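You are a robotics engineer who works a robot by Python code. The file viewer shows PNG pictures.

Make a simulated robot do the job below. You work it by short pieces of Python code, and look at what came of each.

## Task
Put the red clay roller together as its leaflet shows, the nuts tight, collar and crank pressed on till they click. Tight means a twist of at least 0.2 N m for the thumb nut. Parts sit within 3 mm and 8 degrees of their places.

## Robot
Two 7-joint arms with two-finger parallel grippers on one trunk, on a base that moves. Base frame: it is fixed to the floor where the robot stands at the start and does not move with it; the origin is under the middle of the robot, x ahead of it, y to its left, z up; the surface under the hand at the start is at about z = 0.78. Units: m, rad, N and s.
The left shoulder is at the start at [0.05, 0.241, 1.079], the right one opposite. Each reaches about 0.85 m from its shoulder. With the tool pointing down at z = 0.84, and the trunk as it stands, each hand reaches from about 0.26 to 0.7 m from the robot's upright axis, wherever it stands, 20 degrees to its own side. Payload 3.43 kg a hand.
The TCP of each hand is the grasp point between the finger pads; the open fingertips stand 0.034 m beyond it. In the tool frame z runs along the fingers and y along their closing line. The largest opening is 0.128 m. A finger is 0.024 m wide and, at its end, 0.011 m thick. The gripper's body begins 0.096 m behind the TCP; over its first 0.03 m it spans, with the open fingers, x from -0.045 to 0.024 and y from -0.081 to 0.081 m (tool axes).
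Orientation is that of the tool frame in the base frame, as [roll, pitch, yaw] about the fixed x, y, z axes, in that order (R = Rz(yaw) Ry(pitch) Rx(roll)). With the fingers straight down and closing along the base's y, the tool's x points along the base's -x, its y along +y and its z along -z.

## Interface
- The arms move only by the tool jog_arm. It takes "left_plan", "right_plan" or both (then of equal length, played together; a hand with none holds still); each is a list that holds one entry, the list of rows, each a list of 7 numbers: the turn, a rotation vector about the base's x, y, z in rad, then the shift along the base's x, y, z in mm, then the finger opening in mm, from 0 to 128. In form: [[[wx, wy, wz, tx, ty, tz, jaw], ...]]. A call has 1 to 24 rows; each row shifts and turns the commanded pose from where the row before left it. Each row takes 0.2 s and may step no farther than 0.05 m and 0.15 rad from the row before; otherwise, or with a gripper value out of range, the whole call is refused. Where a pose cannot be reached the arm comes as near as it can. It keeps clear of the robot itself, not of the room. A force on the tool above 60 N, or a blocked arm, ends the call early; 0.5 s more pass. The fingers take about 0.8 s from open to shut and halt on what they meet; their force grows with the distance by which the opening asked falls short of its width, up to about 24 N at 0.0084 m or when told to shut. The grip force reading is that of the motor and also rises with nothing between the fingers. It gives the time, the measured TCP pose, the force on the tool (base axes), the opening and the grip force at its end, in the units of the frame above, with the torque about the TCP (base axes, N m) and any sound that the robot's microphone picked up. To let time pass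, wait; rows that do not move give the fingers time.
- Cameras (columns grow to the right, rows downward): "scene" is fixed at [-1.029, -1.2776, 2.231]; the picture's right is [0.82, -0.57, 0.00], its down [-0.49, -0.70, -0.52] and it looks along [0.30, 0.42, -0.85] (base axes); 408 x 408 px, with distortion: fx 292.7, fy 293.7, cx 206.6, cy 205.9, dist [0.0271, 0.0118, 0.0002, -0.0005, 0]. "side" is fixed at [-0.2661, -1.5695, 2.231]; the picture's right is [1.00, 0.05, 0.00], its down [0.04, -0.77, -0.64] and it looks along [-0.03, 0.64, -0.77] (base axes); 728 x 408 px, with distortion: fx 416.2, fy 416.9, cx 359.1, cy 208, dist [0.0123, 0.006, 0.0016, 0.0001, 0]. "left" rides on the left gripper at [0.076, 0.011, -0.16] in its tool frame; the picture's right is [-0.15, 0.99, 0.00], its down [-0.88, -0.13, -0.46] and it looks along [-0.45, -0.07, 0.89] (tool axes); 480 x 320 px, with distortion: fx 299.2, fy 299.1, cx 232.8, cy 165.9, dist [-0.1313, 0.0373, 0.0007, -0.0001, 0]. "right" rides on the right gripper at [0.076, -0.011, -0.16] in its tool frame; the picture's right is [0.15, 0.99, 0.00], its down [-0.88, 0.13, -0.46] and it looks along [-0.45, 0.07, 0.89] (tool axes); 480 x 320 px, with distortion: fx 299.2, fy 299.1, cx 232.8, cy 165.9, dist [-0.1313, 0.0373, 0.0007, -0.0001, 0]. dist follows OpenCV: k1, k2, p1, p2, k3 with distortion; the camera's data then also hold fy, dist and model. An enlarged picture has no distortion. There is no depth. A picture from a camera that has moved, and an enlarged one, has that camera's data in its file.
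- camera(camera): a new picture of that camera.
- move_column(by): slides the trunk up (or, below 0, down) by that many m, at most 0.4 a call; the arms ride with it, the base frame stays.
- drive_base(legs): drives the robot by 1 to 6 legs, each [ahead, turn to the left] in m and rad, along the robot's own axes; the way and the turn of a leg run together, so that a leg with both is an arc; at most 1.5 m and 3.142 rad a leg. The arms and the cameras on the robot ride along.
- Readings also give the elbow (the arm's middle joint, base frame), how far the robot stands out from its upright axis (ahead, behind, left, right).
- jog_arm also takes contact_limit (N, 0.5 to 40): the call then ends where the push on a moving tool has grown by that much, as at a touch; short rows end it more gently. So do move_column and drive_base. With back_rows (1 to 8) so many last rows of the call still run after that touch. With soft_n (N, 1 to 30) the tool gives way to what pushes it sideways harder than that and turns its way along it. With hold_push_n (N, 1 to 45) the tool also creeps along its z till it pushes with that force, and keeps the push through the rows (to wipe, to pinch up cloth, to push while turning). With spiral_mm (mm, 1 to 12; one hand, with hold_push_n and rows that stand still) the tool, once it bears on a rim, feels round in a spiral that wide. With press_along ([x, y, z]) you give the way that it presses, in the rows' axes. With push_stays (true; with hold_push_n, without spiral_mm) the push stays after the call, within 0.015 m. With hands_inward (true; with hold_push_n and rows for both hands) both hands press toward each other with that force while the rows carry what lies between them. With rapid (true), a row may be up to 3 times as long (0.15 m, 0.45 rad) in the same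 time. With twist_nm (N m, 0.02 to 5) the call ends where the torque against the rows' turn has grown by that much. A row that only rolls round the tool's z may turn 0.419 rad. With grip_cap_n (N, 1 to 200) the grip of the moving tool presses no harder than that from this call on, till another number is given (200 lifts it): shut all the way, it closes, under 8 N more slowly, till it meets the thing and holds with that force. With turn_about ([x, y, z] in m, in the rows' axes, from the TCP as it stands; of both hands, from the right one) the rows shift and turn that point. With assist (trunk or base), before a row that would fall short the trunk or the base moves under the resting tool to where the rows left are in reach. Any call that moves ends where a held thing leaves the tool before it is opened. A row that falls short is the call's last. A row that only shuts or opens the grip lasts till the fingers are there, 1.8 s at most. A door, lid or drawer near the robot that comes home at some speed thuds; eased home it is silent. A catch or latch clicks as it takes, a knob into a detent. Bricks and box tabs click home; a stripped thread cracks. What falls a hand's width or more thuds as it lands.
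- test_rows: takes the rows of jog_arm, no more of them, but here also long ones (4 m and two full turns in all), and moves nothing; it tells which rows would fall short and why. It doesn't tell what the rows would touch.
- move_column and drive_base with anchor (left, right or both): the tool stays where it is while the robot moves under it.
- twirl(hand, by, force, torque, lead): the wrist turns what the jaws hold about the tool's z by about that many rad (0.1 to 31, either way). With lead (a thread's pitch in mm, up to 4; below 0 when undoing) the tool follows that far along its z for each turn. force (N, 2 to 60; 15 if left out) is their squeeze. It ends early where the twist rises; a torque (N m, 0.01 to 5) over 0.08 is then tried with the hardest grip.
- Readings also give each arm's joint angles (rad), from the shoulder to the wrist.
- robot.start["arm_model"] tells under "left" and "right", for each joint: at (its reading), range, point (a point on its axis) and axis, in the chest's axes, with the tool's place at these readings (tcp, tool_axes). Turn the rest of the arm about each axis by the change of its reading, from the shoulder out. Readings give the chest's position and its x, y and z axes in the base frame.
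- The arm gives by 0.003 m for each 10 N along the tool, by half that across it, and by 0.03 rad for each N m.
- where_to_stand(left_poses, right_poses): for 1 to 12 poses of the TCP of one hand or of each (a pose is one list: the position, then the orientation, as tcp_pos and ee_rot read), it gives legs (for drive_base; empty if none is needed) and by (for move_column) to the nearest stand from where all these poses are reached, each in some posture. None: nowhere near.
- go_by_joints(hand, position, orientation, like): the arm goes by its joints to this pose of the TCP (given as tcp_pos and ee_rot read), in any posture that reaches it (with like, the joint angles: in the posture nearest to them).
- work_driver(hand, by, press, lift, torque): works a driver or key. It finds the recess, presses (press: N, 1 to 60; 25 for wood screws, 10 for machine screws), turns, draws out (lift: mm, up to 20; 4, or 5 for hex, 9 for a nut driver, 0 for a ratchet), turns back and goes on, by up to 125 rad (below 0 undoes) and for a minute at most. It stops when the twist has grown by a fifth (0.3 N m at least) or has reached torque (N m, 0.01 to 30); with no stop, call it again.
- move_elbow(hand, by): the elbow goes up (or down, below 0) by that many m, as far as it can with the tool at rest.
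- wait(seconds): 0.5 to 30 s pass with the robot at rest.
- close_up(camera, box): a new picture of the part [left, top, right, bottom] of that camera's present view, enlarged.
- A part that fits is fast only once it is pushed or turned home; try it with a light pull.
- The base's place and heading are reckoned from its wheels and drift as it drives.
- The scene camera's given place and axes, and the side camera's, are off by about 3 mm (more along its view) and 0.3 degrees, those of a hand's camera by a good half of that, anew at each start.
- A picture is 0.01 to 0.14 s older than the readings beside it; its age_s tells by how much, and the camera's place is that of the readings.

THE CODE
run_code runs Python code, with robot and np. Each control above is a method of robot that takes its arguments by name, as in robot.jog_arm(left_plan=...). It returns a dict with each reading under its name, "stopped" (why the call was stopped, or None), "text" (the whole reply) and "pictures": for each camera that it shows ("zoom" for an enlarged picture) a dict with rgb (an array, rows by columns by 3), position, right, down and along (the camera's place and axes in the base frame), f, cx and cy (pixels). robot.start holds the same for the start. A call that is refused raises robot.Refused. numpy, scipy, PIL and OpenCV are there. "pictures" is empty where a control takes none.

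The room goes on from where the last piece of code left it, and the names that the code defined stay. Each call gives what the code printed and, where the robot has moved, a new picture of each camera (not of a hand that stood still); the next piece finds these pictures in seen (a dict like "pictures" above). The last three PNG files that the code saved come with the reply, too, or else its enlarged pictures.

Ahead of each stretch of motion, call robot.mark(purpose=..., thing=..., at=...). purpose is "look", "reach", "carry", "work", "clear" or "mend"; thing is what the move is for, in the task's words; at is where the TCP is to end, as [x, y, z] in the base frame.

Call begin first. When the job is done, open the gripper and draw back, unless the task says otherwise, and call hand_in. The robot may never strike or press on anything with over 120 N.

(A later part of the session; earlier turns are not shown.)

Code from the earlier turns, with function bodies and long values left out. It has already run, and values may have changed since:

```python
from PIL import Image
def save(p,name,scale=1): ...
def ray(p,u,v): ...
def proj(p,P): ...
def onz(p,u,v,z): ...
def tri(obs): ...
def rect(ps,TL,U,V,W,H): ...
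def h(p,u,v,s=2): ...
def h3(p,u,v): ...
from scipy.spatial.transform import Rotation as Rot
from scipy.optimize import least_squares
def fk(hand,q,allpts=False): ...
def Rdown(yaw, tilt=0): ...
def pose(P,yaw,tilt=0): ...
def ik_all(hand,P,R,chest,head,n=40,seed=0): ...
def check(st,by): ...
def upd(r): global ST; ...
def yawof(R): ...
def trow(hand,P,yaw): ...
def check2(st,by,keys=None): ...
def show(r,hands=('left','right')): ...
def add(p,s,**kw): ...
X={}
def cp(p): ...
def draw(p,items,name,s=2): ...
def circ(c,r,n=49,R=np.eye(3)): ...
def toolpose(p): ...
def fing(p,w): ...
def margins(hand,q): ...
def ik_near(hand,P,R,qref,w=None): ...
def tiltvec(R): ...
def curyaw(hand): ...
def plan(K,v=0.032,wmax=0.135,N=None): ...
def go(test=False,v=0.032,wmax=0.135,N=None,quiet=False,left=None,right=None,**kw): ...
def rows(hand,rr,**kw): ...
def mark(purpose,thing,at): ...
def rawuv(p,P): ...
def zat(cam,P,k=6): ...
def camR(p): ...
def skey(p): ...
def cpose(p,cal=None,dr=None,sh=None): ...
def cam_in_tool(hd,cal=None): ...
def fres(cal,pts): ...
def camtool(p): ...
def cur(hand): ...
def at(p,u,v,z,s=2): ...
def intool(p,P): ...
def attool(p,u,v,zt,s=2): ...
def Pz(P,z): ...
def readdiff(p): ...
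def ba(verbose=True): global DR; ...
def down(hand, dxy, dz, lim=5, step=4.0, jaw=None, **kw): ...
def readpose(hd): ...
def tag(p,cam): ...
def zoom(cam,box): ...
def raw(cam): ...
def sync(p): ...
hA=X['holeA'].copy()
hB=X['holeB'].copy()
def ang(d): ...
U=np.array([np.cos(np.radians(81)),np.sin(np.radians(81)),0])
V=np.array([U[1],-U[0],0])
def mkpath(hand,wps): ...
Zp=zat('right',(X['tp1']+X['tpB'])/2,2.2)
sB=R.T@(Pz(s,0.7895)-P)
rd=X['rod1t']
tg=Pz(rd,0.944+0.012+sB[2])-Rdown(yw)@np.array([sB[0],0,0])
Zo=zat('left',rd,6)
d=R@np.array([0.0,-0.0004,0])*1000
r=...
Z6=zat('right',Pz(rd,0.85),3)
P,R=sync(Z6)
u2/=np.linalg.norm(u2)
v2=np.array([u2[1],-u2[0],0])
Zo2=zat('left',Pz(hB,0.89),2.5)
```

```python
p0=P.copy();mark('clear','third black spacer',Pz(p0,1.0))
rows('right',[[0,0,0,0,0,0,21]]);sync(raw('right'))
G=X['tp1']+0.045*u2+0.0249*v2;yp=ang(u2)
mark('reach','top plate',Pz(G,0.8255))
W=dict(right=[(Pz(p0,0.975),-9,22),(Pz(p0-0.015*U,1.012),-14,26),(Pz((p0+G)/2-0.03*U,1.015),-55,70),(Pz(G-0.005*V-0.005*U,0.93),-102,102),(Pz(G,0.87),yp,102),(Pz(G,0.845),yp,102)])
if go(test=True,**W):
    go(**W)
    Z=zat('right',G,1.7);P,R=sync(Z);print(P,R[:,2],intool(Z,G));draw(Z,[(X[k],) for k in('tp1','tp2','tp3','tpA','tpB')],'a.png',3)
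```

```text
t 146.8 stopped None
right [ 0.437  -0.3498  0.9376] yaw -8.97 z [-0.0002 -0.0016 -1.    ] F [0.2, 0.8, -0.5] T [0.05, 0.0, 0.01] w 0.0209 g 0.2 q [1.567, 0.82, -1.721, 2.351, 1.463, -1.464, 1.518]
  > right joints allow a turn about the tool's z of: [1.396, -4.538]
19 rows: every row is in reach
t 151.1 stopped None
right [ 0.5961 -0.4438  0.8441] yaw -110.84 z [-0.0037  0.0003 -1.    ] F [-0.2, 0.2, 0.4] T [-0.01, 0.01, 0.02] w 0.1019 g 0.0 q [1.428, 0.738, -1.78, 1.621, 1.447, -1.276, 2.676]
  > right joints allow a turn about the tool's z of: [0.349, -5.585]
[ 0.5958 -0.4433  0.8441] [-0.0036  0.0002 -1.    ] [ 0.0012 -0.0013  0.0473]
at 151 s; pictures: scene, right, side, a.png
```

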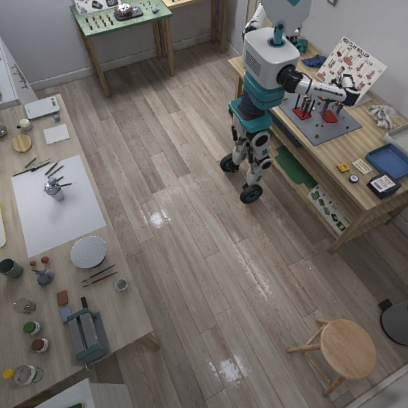

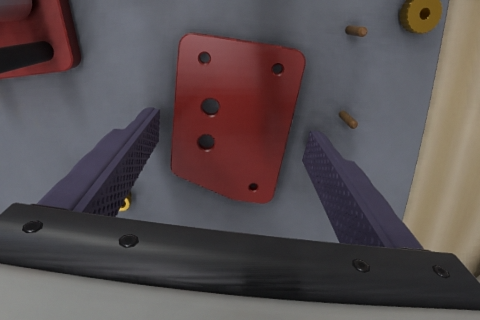

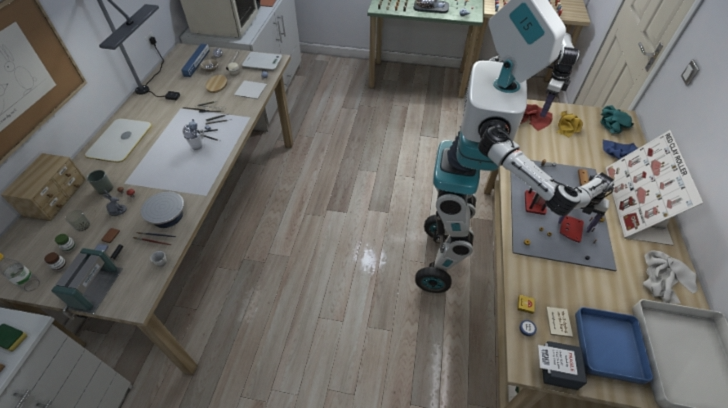

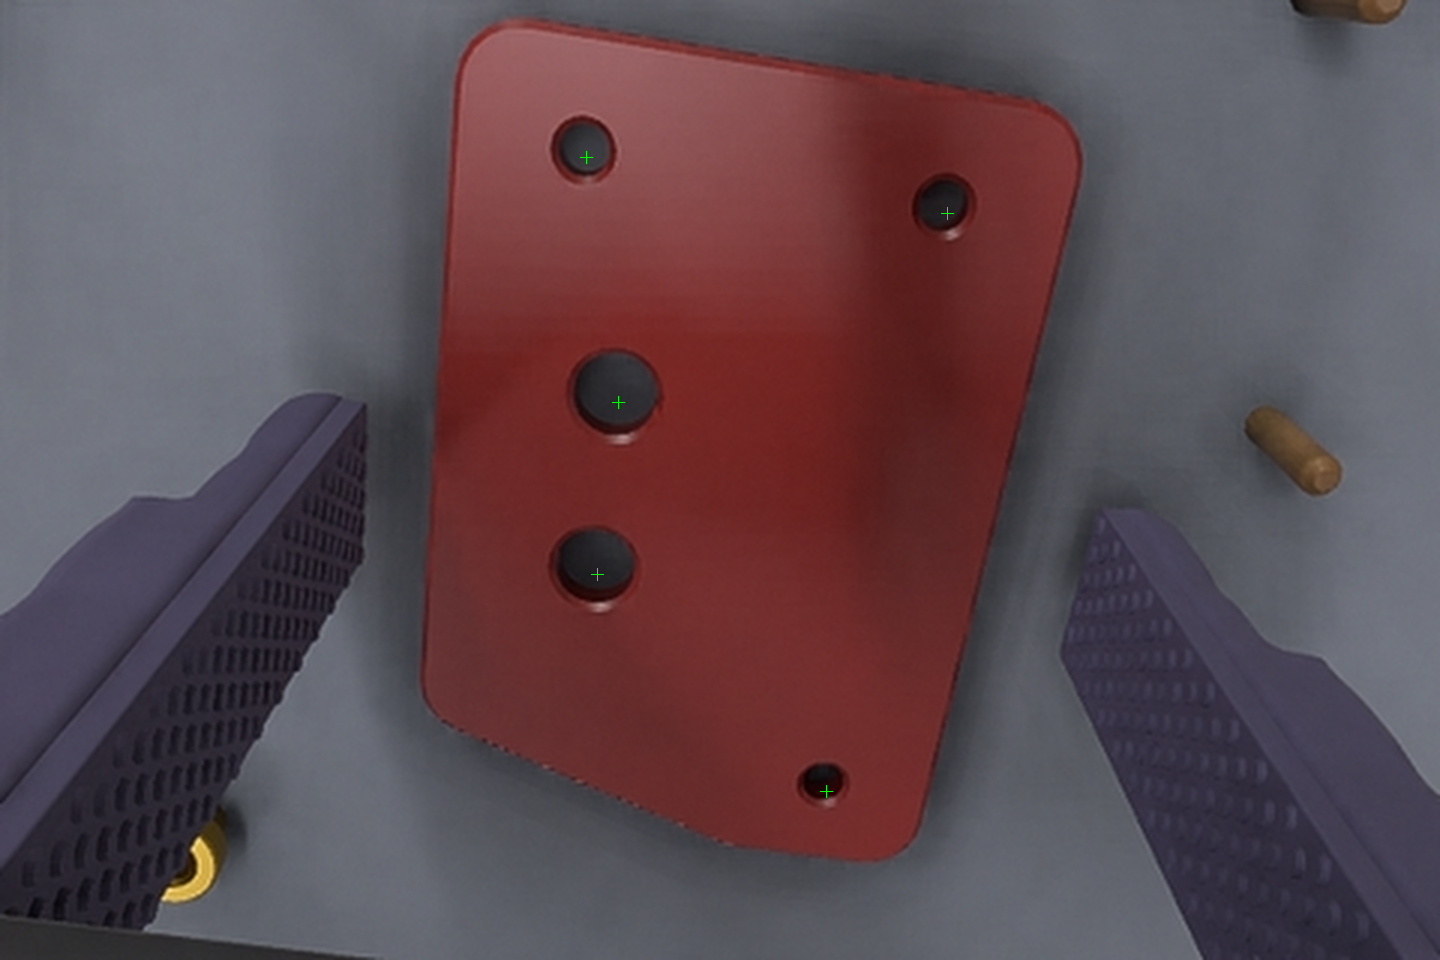

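```python
add(Z,3,tp2=(584,149),tp1=(944,207),tpA=(615,396),tpB=(595,569),tp3=(823,784))
D=ba(['tp1','tp3']);P,R=sync(Z);G=X['tp1']+0.045*u2+0.0249*v2;print(P,intool(Z,G))
d=Pz(G,0)-Pz(P,0)
down('right',d*0.7,P[2]-0.8247,lim=3,step=4,jaw=98)
rows('right',[[0,0,0,0,0,0,0]])
Z=zat('right',G,1.7);P,R=sync(Z);print(P,R[:,2],intool(Z,G));draw(Z,[(X[k],) for k in('tp1','tp2','tp3','tpA','tpB')],'a.png',3)
```

```text
tp3 [ 0.6007 -0.4963  0.7966] sd [0.2 0.3 0.8] worst ('le0', [0.04, -0.81])
tp1 [ 0.6342 -0.4085  0.7967] sd [0.2 0.2 0.8] worst ('sc0', [-0.57, -0.32])
left [ 0.3104 -0.9355  0.2785 -1.6282  0.8399  1.0249] sd [0.2 0.3 0.7 0.8 0.8 0.7]
right [-0.4794  0.8264  1.6172  0.1618 -0.6843  0.1188] sd [0.2 0.3 0.7 0.9 0.8 0.6]
rms 0.5470514533073707 cost 109.36869615115592
[ 0.596  -0.444   0.8444] [ 0.0018 -0.0018  0.0477]
t 152.5 stopped None
right [ 0.5937 -0.4423  0.8268] yaw -110.90 z [-0.0037  0.0003 -1.    ] F [-0.4, 0.1, -0.3] T [0.01, 0.0, 0.02] w 0.0978 g 0.1 q [1.393, 0.728, -1.787, 1.606, 1.421, -1.244, 2.681]
  > right joints allow a turn about the tool's z of: [0.349, -5.585]
cam pose [ 0.5941 -0.4416  0.8265]
t 153.4 stopped None
right [ 0.5937 -0.4425  0.8267] yaw -110.90 z [-0.0037  0.0003 -1.    ] F [-0.9, 0.2, -0.2] T [-0.01, -0.05, 0.0] w 0.0859 g 23.7 q [1.391, 0.728, -1.787, 1.606, 1.421, -1.244, 2.681]
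  > right joints allow a turn about the tool's z of: [0.349, -5.585]
[ 0.5941 -0.4417  0.8264] [-0.0027  0.0005 -1.    ] [0.0004 0.0007 0.0298]
at 153 s; pictures: scene, right, side, a.png
```

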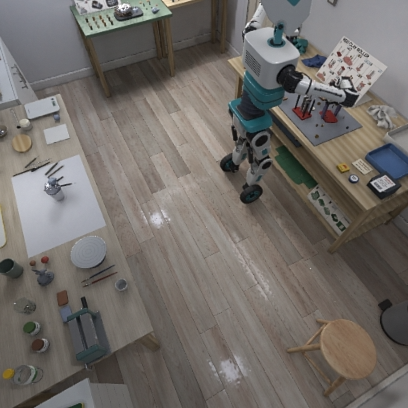

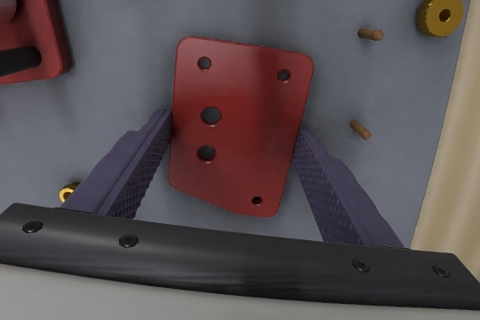

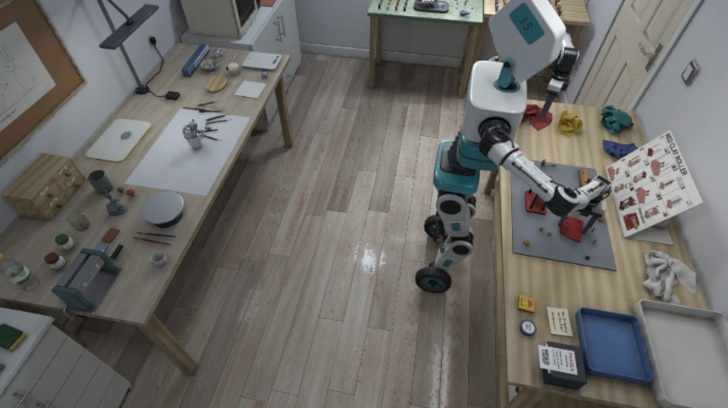

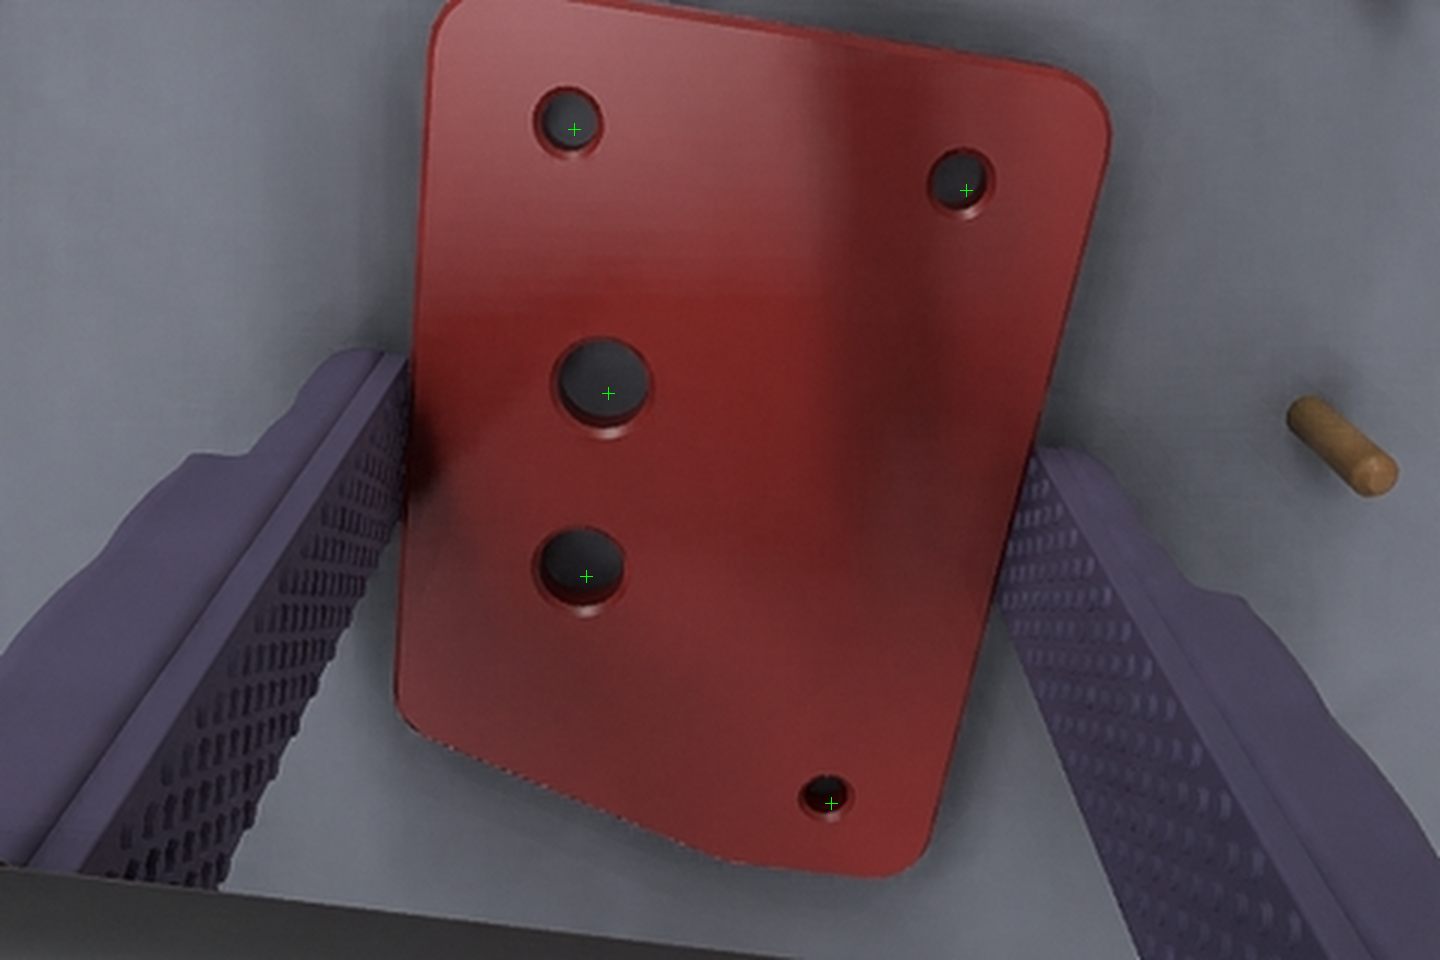

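```python
PM={'1':(0,0),'2':(0,.05),'3':(.094,0),'A':(.0332,.0419),'B':(.0609,.0419)}
def plate_in_tool(p,obs,s):
    o,Rc=cam_in_tool(p['cam'])
    def pts(x,keys):
        R=Rot.from_rotvec(x[3:]).as_matrix();return np.array([x[:3]+R@np.array([-(PM[k][0]-.045),-(PM[k][1]-.0249),0]) for k in keys])
    def f(x):
        d=(pts(x,obs)-o)@Rc;uv=np.stack([p['cx']+p['f']*d[:,0]/d[:,2],p['cy']+p['f']*d[:,1]/d[:,2]],1)
        return (uv-(np.array(list(obs.values()))+.5)/s+.5).ravel()
    r=least_squares(f,[0,0,.03,0,0,0],x_scale=1e-3);print('fit',r.x,np.round(r.fun,2));return dict(zip(PM,pts(r.x,PM)))
PT=plate_in_tool(Z,{'2':(568,122),'1':(961,183),'A':(603,388),'B':(580,571),'3':(826,798)},3);print(PT)
yw=81;tg=Pz(X['rod1t'],0)-Rdown(yw)@np.r_[PT['1'][:2],0];tg[2]=1.022;print(tg)
p0=P.copy()
W=dict(right=[(Pz(p0,0.86),yp,0),(Pz(p0*0.95+tg*0.05,0.95),-90),(Pz(p0*0.7+tg*0.3,1.035),-30),(Pz(p0*0.25+tg*0.75,1.055),50),(Pz(p0*0.02+tg*0.98,1.045),79),(Pz(tg,1.03),yw),(tg,yw)])
go(test=True,**W)
```

```text
fit [ 0.0011 -0.0001  0.03    0.0038 -0.001   0.0013] [-0.02  0.14  0.08 -0.01 -0.17 -0.32  0.21  0.18 -0.1  -0.  ]
{'1': array([0.0461, 0.0249, 0.0301]), '2': array([ 0.0461, -0.0251,  0.0299]), '3': array([-0.0479,  0.0247,  0.03  ]), 'A': array([ 0.0129, -0.0171,  0.0299]), 'B': array([-0.0148, -0.0171,  0.0299])}
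[ 0.4687 -0.3094  1.022 ]
29 rows: every row is in reach
at 153 s; pictures: scene, side
```

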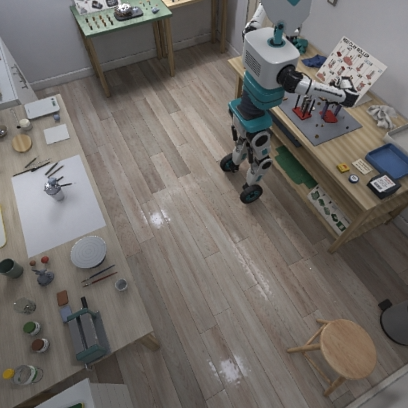

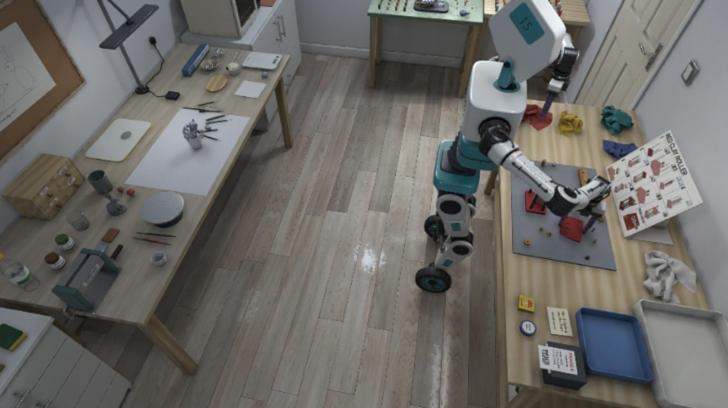

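```python
mark('carry','top plate',Pz(tg,0.959))
go(**W)
Z=zat('right',Pz(tg,0.985),1.7);P,R=sync(Z);print(P,R[:,2]);draw(Z,[(P+R@PT[k],(0,255,255)) for k in PT]+[(X[k],) for k in('rod1t','rod2t','rod3t')]+[(Pz(hA,0.9723),),(Pz(hB,0.9578),),(X['gear1'],),(X['nut2'],)],'a.png',3)
Zo2=zat('left',Pz(hB,0.93),2.5);draw(Zo2,[(X['rod3t'],),(circ(Pz(X['rod3t'],0.805),.0065),),(X['bush3'],),(X['nut1'],)]+[(P+R@PT[k],(0,255,255)) for k in PT],'b.png',3)
```

```text
t 160.0 stopped None
right [ 0.4671 -0.3109  1.0232] yaw 80.94 z [-0.0073  0.0022 -1.    ] F [0.2, -0.2, -1.8] T [0.04, -0.03, -0.02] w 0.0859 g 24.3 q [1.67, 0.641, -1.494, 2.199, 1.724, -1.634, -0.023]
  > right joints allow a turn about the tool's z of: [2.967, -2.967]
[ 0.4665 -0.3106  1.0222] [-0.0083  0.0014 -1.    ]
at 160 s; pictures: scene, right, side, a.png, b.png
```

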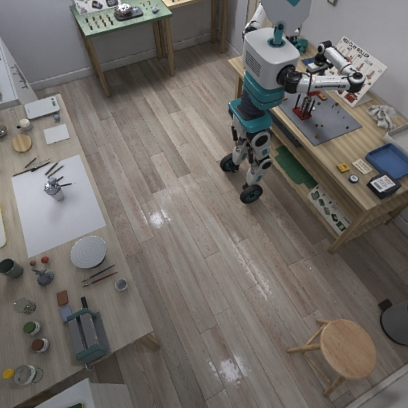

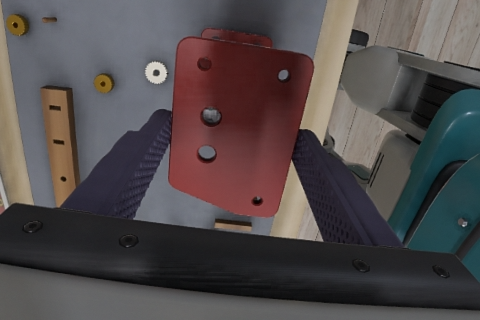

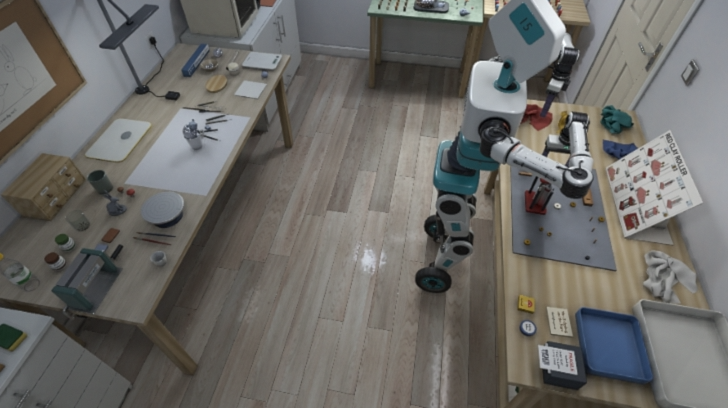

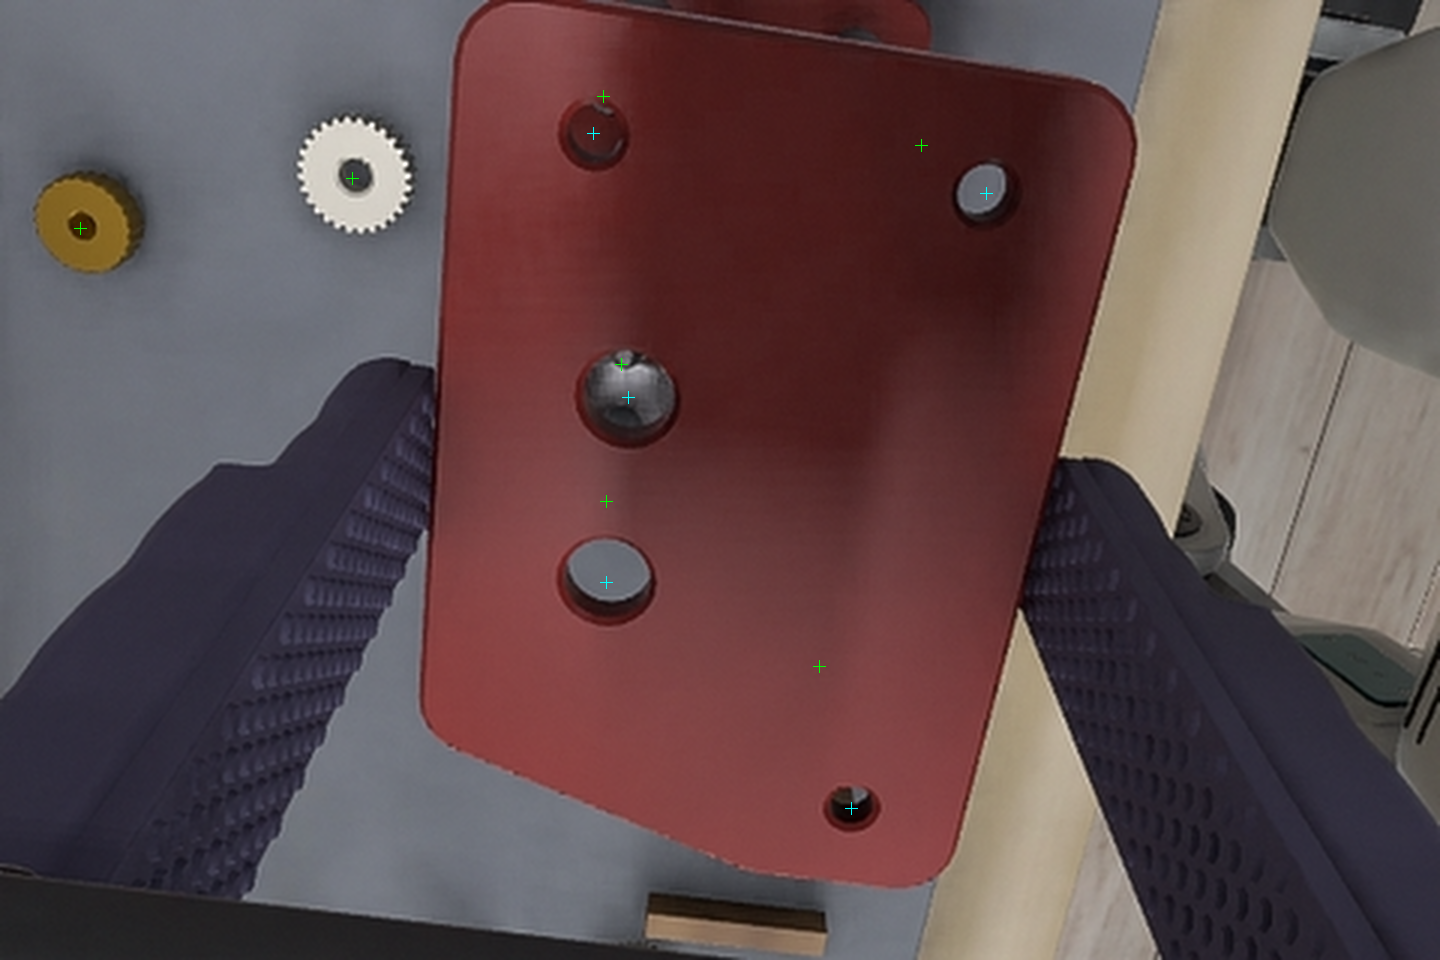

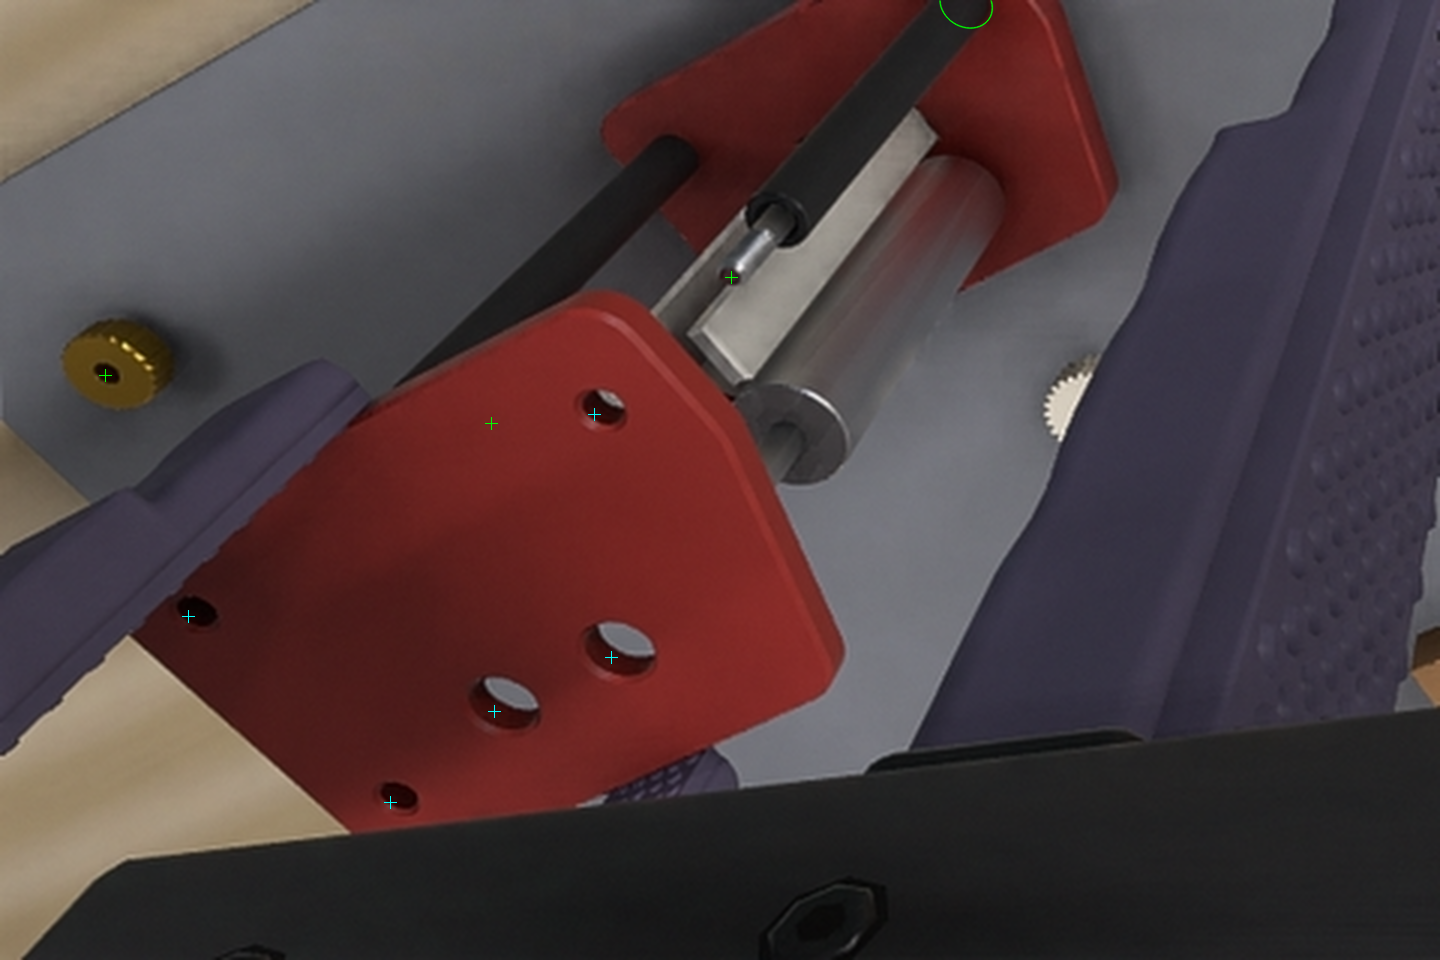

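```python
add(Z,3,gear1=(355,175),nut2=(82,226));D=ba([]);P,R=sync(Z)
for k,t in(('1',X['rod1t']),('2',X['rod2t']),('3',X['rod3t']),('A',hA)): print(k,(t-(P+R@PT[k]))*1000)
e=np.mean([(t-(P+R@PT[k]))[:2] for k,t in(('1',X['rod1t']),('2',X['rod2t']),('3',X['rod3t']))],0)*1000*0.6
dz=(P[2]-0.9838)*1000;tv=-tiltvec(R)*0.4
rr=[[tv[0]/2,tv[1]/2,0,e[0]/2,e[1]/2,-3,0]]*2+[[0,0,0,0,0,-(dz-6)/8,0]]*8
rows('right',rr,contact_limit=3)
Z=zat('right',X['rod1t']*0.5+X['rod2t']*0.5+0.012*U,3.2);P,R=sync(Z);print(P,R[:,2]);draw(Z,[(circ(P+R@(PT[k]+[0,0,.005]),.0035),(0,255,255)) for k in '12']+[(X[k],) for k in('rod1t','rod2t','rod3t')],'a.png',3)
Z3=zat('right',X['rod3t'],6);draw(Z3,[(circ(P+R@(PT['3']+[0,0,.005]),.0035),(0,255,255)),(X['rod3t'],)],'b.png',2)
Zo=zat('left',X['rod3t'],6);draw(Zo,[(X['rod3t'],),(P+R@PT['3'],(0,255,255))],'c.png',2)
```

```text
left [ 0.3145 -0.9384  0.2718 -1.6355  0.824   1.0194] sd [0.2 0.3 0.7 0.8 0.8 0.7]
right [-0.4684  0.8177  1.6105  0.0981 -0.7471  0.0569] sd [0.2 0.3 0.7 0.8 0.8 0.6]
rms 0.5544832310400225 cost 114.57533414122192
1 [  1.9526   0.8542 -48.241 ]
2 [  1.9098   0.8707 -47.7483]
3 [  1.7184   0.7615 -48.7982]
A [   1.8825    0.856  -187.3792]
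t 162.5 stopped None
right [ 0.4695 -0.3084  0.982 ] yaw 81.51 z [ 0.0001 -0.0031 -1.    ] F [-0.6, 0.6, -2.1] T [0.01, -0.03, -0.02] w 0.0859 g 23.9 q [1.595, 0.635, -1.559, 2.206, 1.6, -1.585, -0.024]
  > right joints allow a turn about the tool's z of: [2.967, -2.967]
[ 0.47   -0.3085  0.9818] [-0.0009 -0.0037 -1.    ]
at 162 s; pictures: scene, right, side, a.png, b.png, c.png
```

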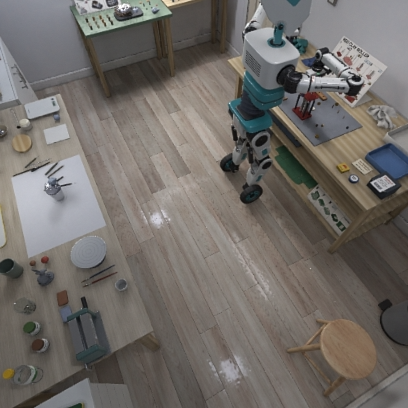

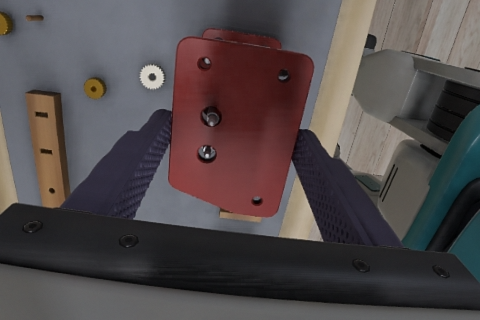

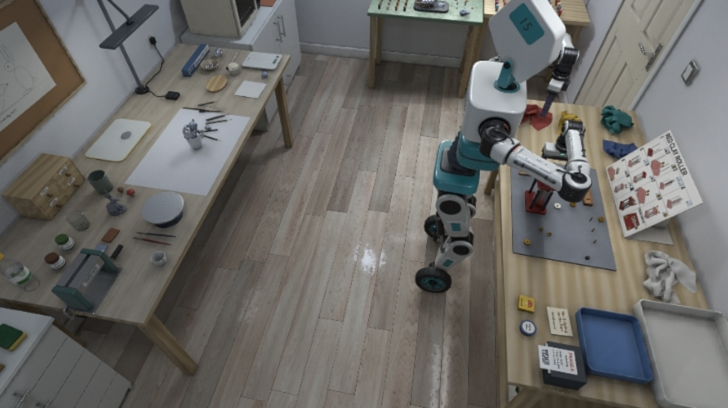

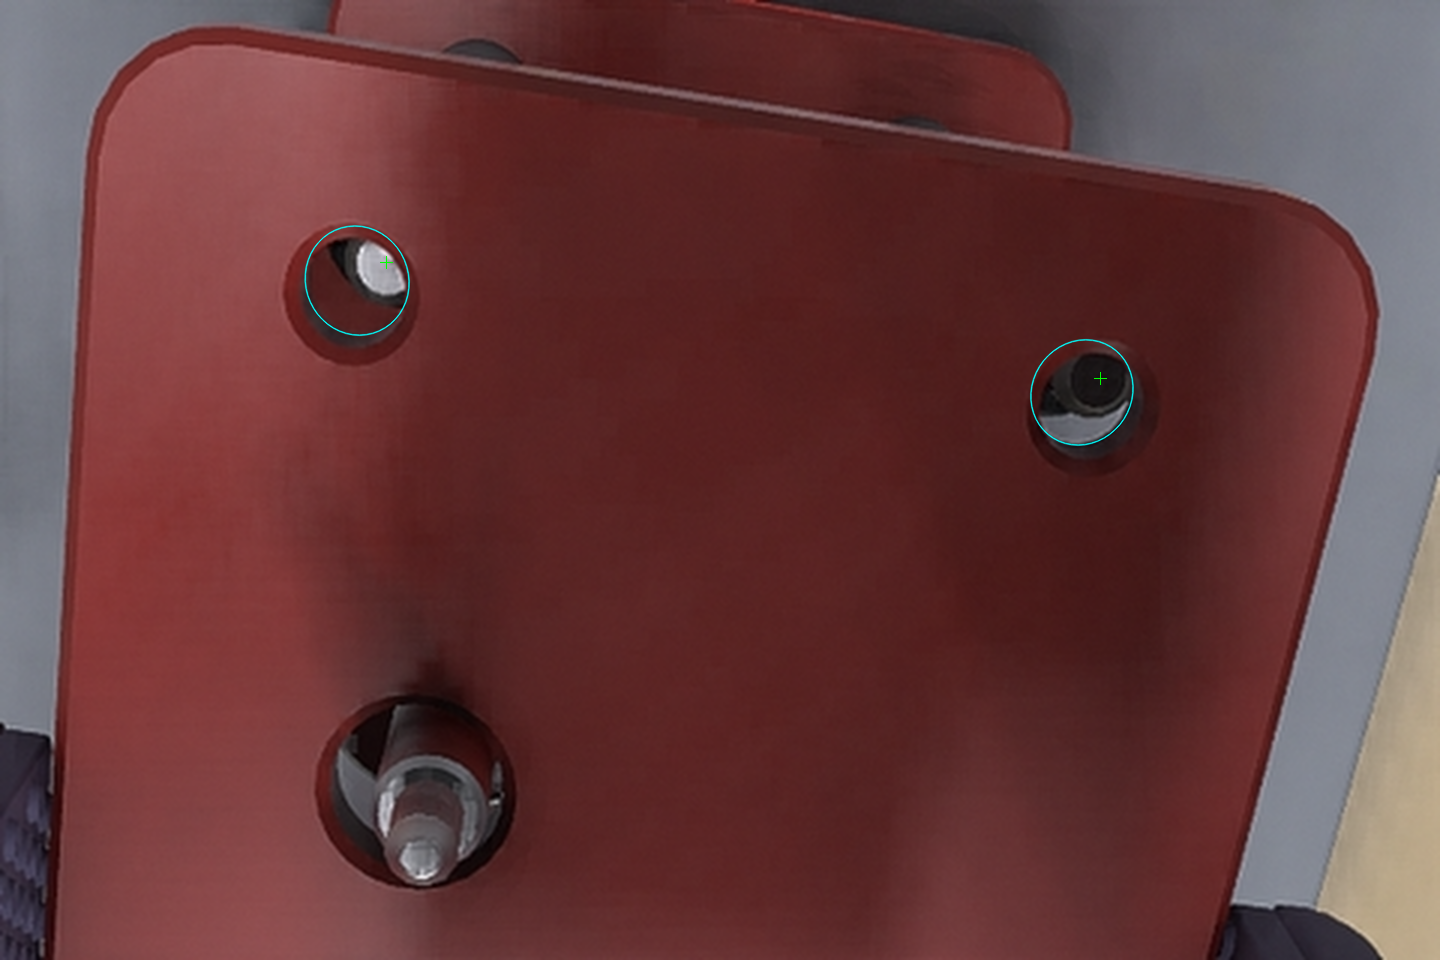

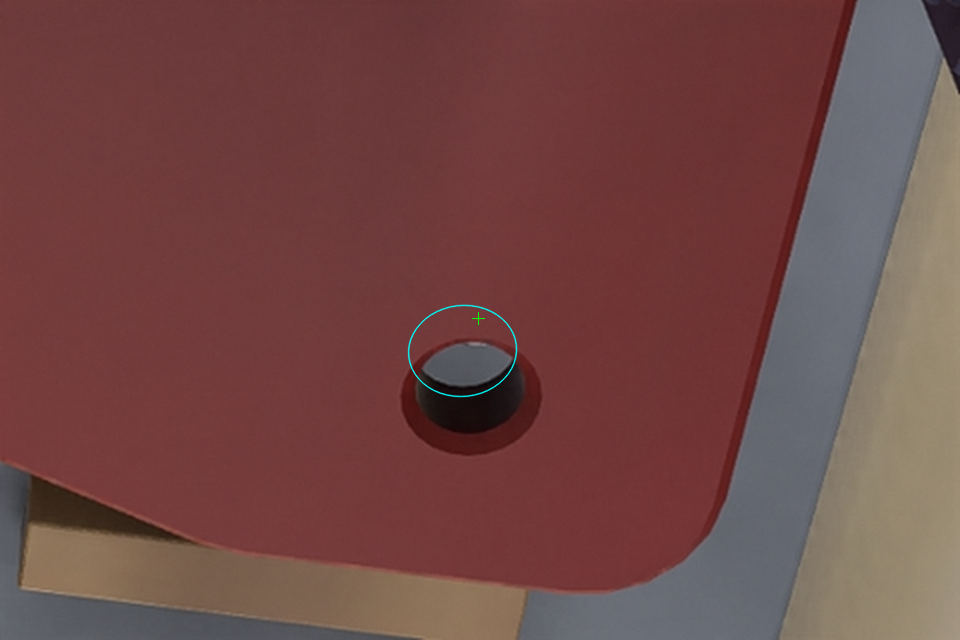

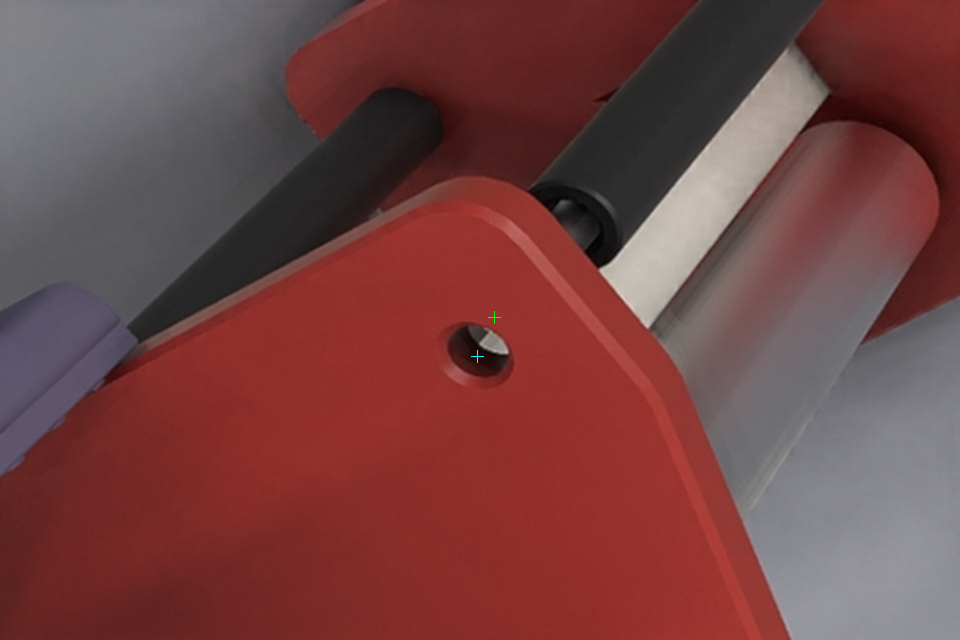

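```python
t2=intool(Z,at(Z,382,267,0.9445,3));t1=intool(Z,at(Z,1098,380,0.9445,3))
h2=attool(Z,352,293,0.030,3);h1=attool(Z,1093,406,0.030,3);print(t1-h1,t2-h2,t1,h1)
dyaw=-( (t2-h2)[0]-(t1-h1)[0])/0.05*(-1);print('dyaw raw',dyaw)
t3=intool(Z,X['rod3t'])+((t1-intool(Z,X['rod1t']))+(t2-intool(Z,X['rod2t'])))/2;print(t3-PT['3'])
A=np.array([R@h1,R@h2,R@PT['3']])[:,:2];B=np.array([R@t1,R@t2,R@t3])[:,:2]
r_=least_squares(lambda x:(A@np.array([[np.cos(x[2]),np.sin(x[2])],[-np.sin(x[2]),np.cos(x[2])]])+x[:2]-B).ravel()*1000,[0,0,0]);print(r_.x,r_.fun)
x=r_.x
rr=[[0,0,x[2]*0.8,x[0]*1000*0.85,x[1]*1000*0.85,0,0],[0,0,0,0,0,-1,0]]+[[0,0,0,0,0,-2.5,0]]*10
rows('right',rr,contact_limit=4)
Z=zat('right',Pz(G*0+tg,0.93),1.7);P,R=sync(Z);print(P,R[:,2]);draw(Z,[(P+R@PT[k],(0,255,255)) for k in PT]+[(X[k],) for k in('rod1t','rod2t','rod3t')]+[(X['gear1'],),(X['nut2'],)],'a.png',3)
```

```text
[0.0006 0.0014 0.0075] [0.0009 0.0013 0.0075] [0.0467 0.0263 0.0375] [0.0461 0.0249 0.03  ]
dyaw raw 0.004369195533100723
[0.0006 0.0009 0.0077]
[-0.0012 -0.0006 -0.005 ] [ 0.0479  0.0056 -0.0394 -0.0117 -0.0085  0.0061]
t 163.9 stopped stopped in row 5 (right hand): the force on the tool changed by as much as was asked; the commanded pose now lies on the row's line, as far along as the tool got
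right [ 0.4682 -0.3082  0.9796] yaw 80.94 z [ 0.0022 -0.0024 -1.    ] F [0.4, -0.3, -1.3] T [0.0, 0.02, 0.0] w 0.0859 g 24.1 q [1.59, 0.635, -1.562, 2.21, 1.595, -1.583, -0.012]
  > right joints allow a turn about the tool's z of: [2.967, -2.967]
  > stopped in row 5 (right hand): the force on the tool changed by as much as was asked; the commanded pose now lies on the row's line, as far along as the tool got
[ 0.469  -0.3081  0.98  ] [ 0.     -0.0034 -1.    ]
at 164 s; pictures: scene, side, a.png
```

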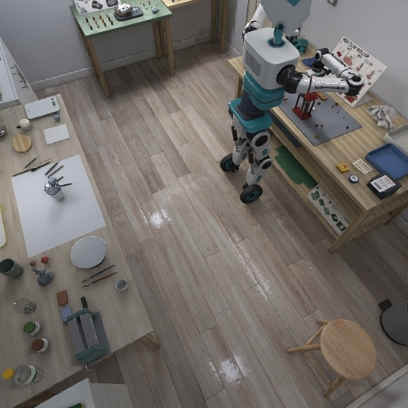

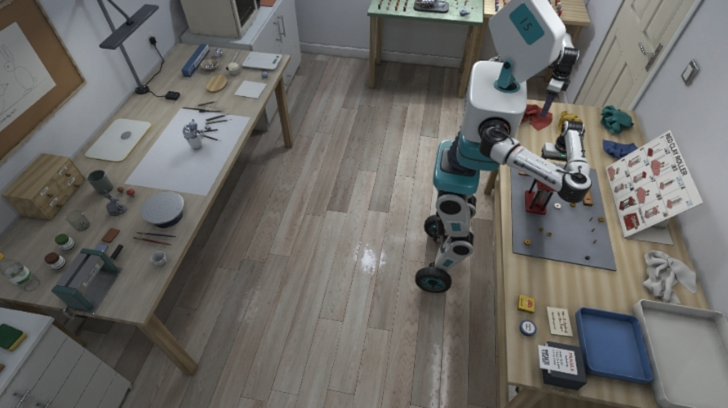

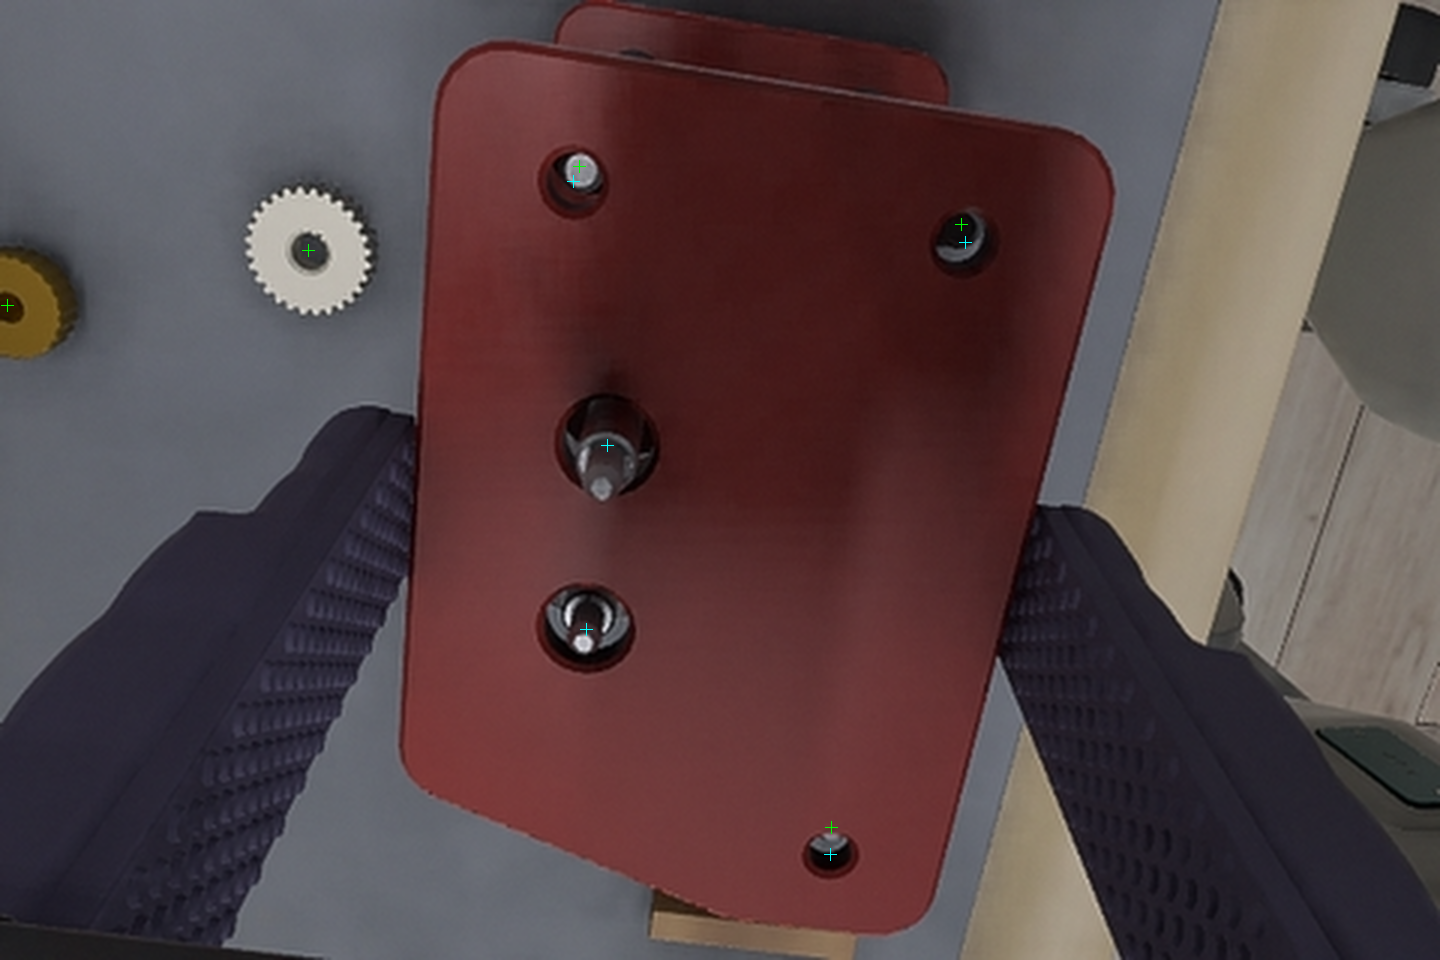

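```python
def holeshots():
    ims=[];Zs={}
    for k in '213':
        z=zat('right',P+R@PT[k],6);Zs[k]=z
        im=draw(z,[(circ(P+R@(PT[k]+[0,0,.0]),.0045),(0,255,255)),(X['rod%st'%k],)],'tmp.png',3)
        im=np.clip((im/255.)**0.6*255,0,255).astype('uint8');ims.append(im[240:720,480:960])
    Image.fromarray(np.hstack(ims)).save('a.png');return Zs
HS=holeshots()
```

```text
at 164 s; pictures: tmp.png, a.png
```

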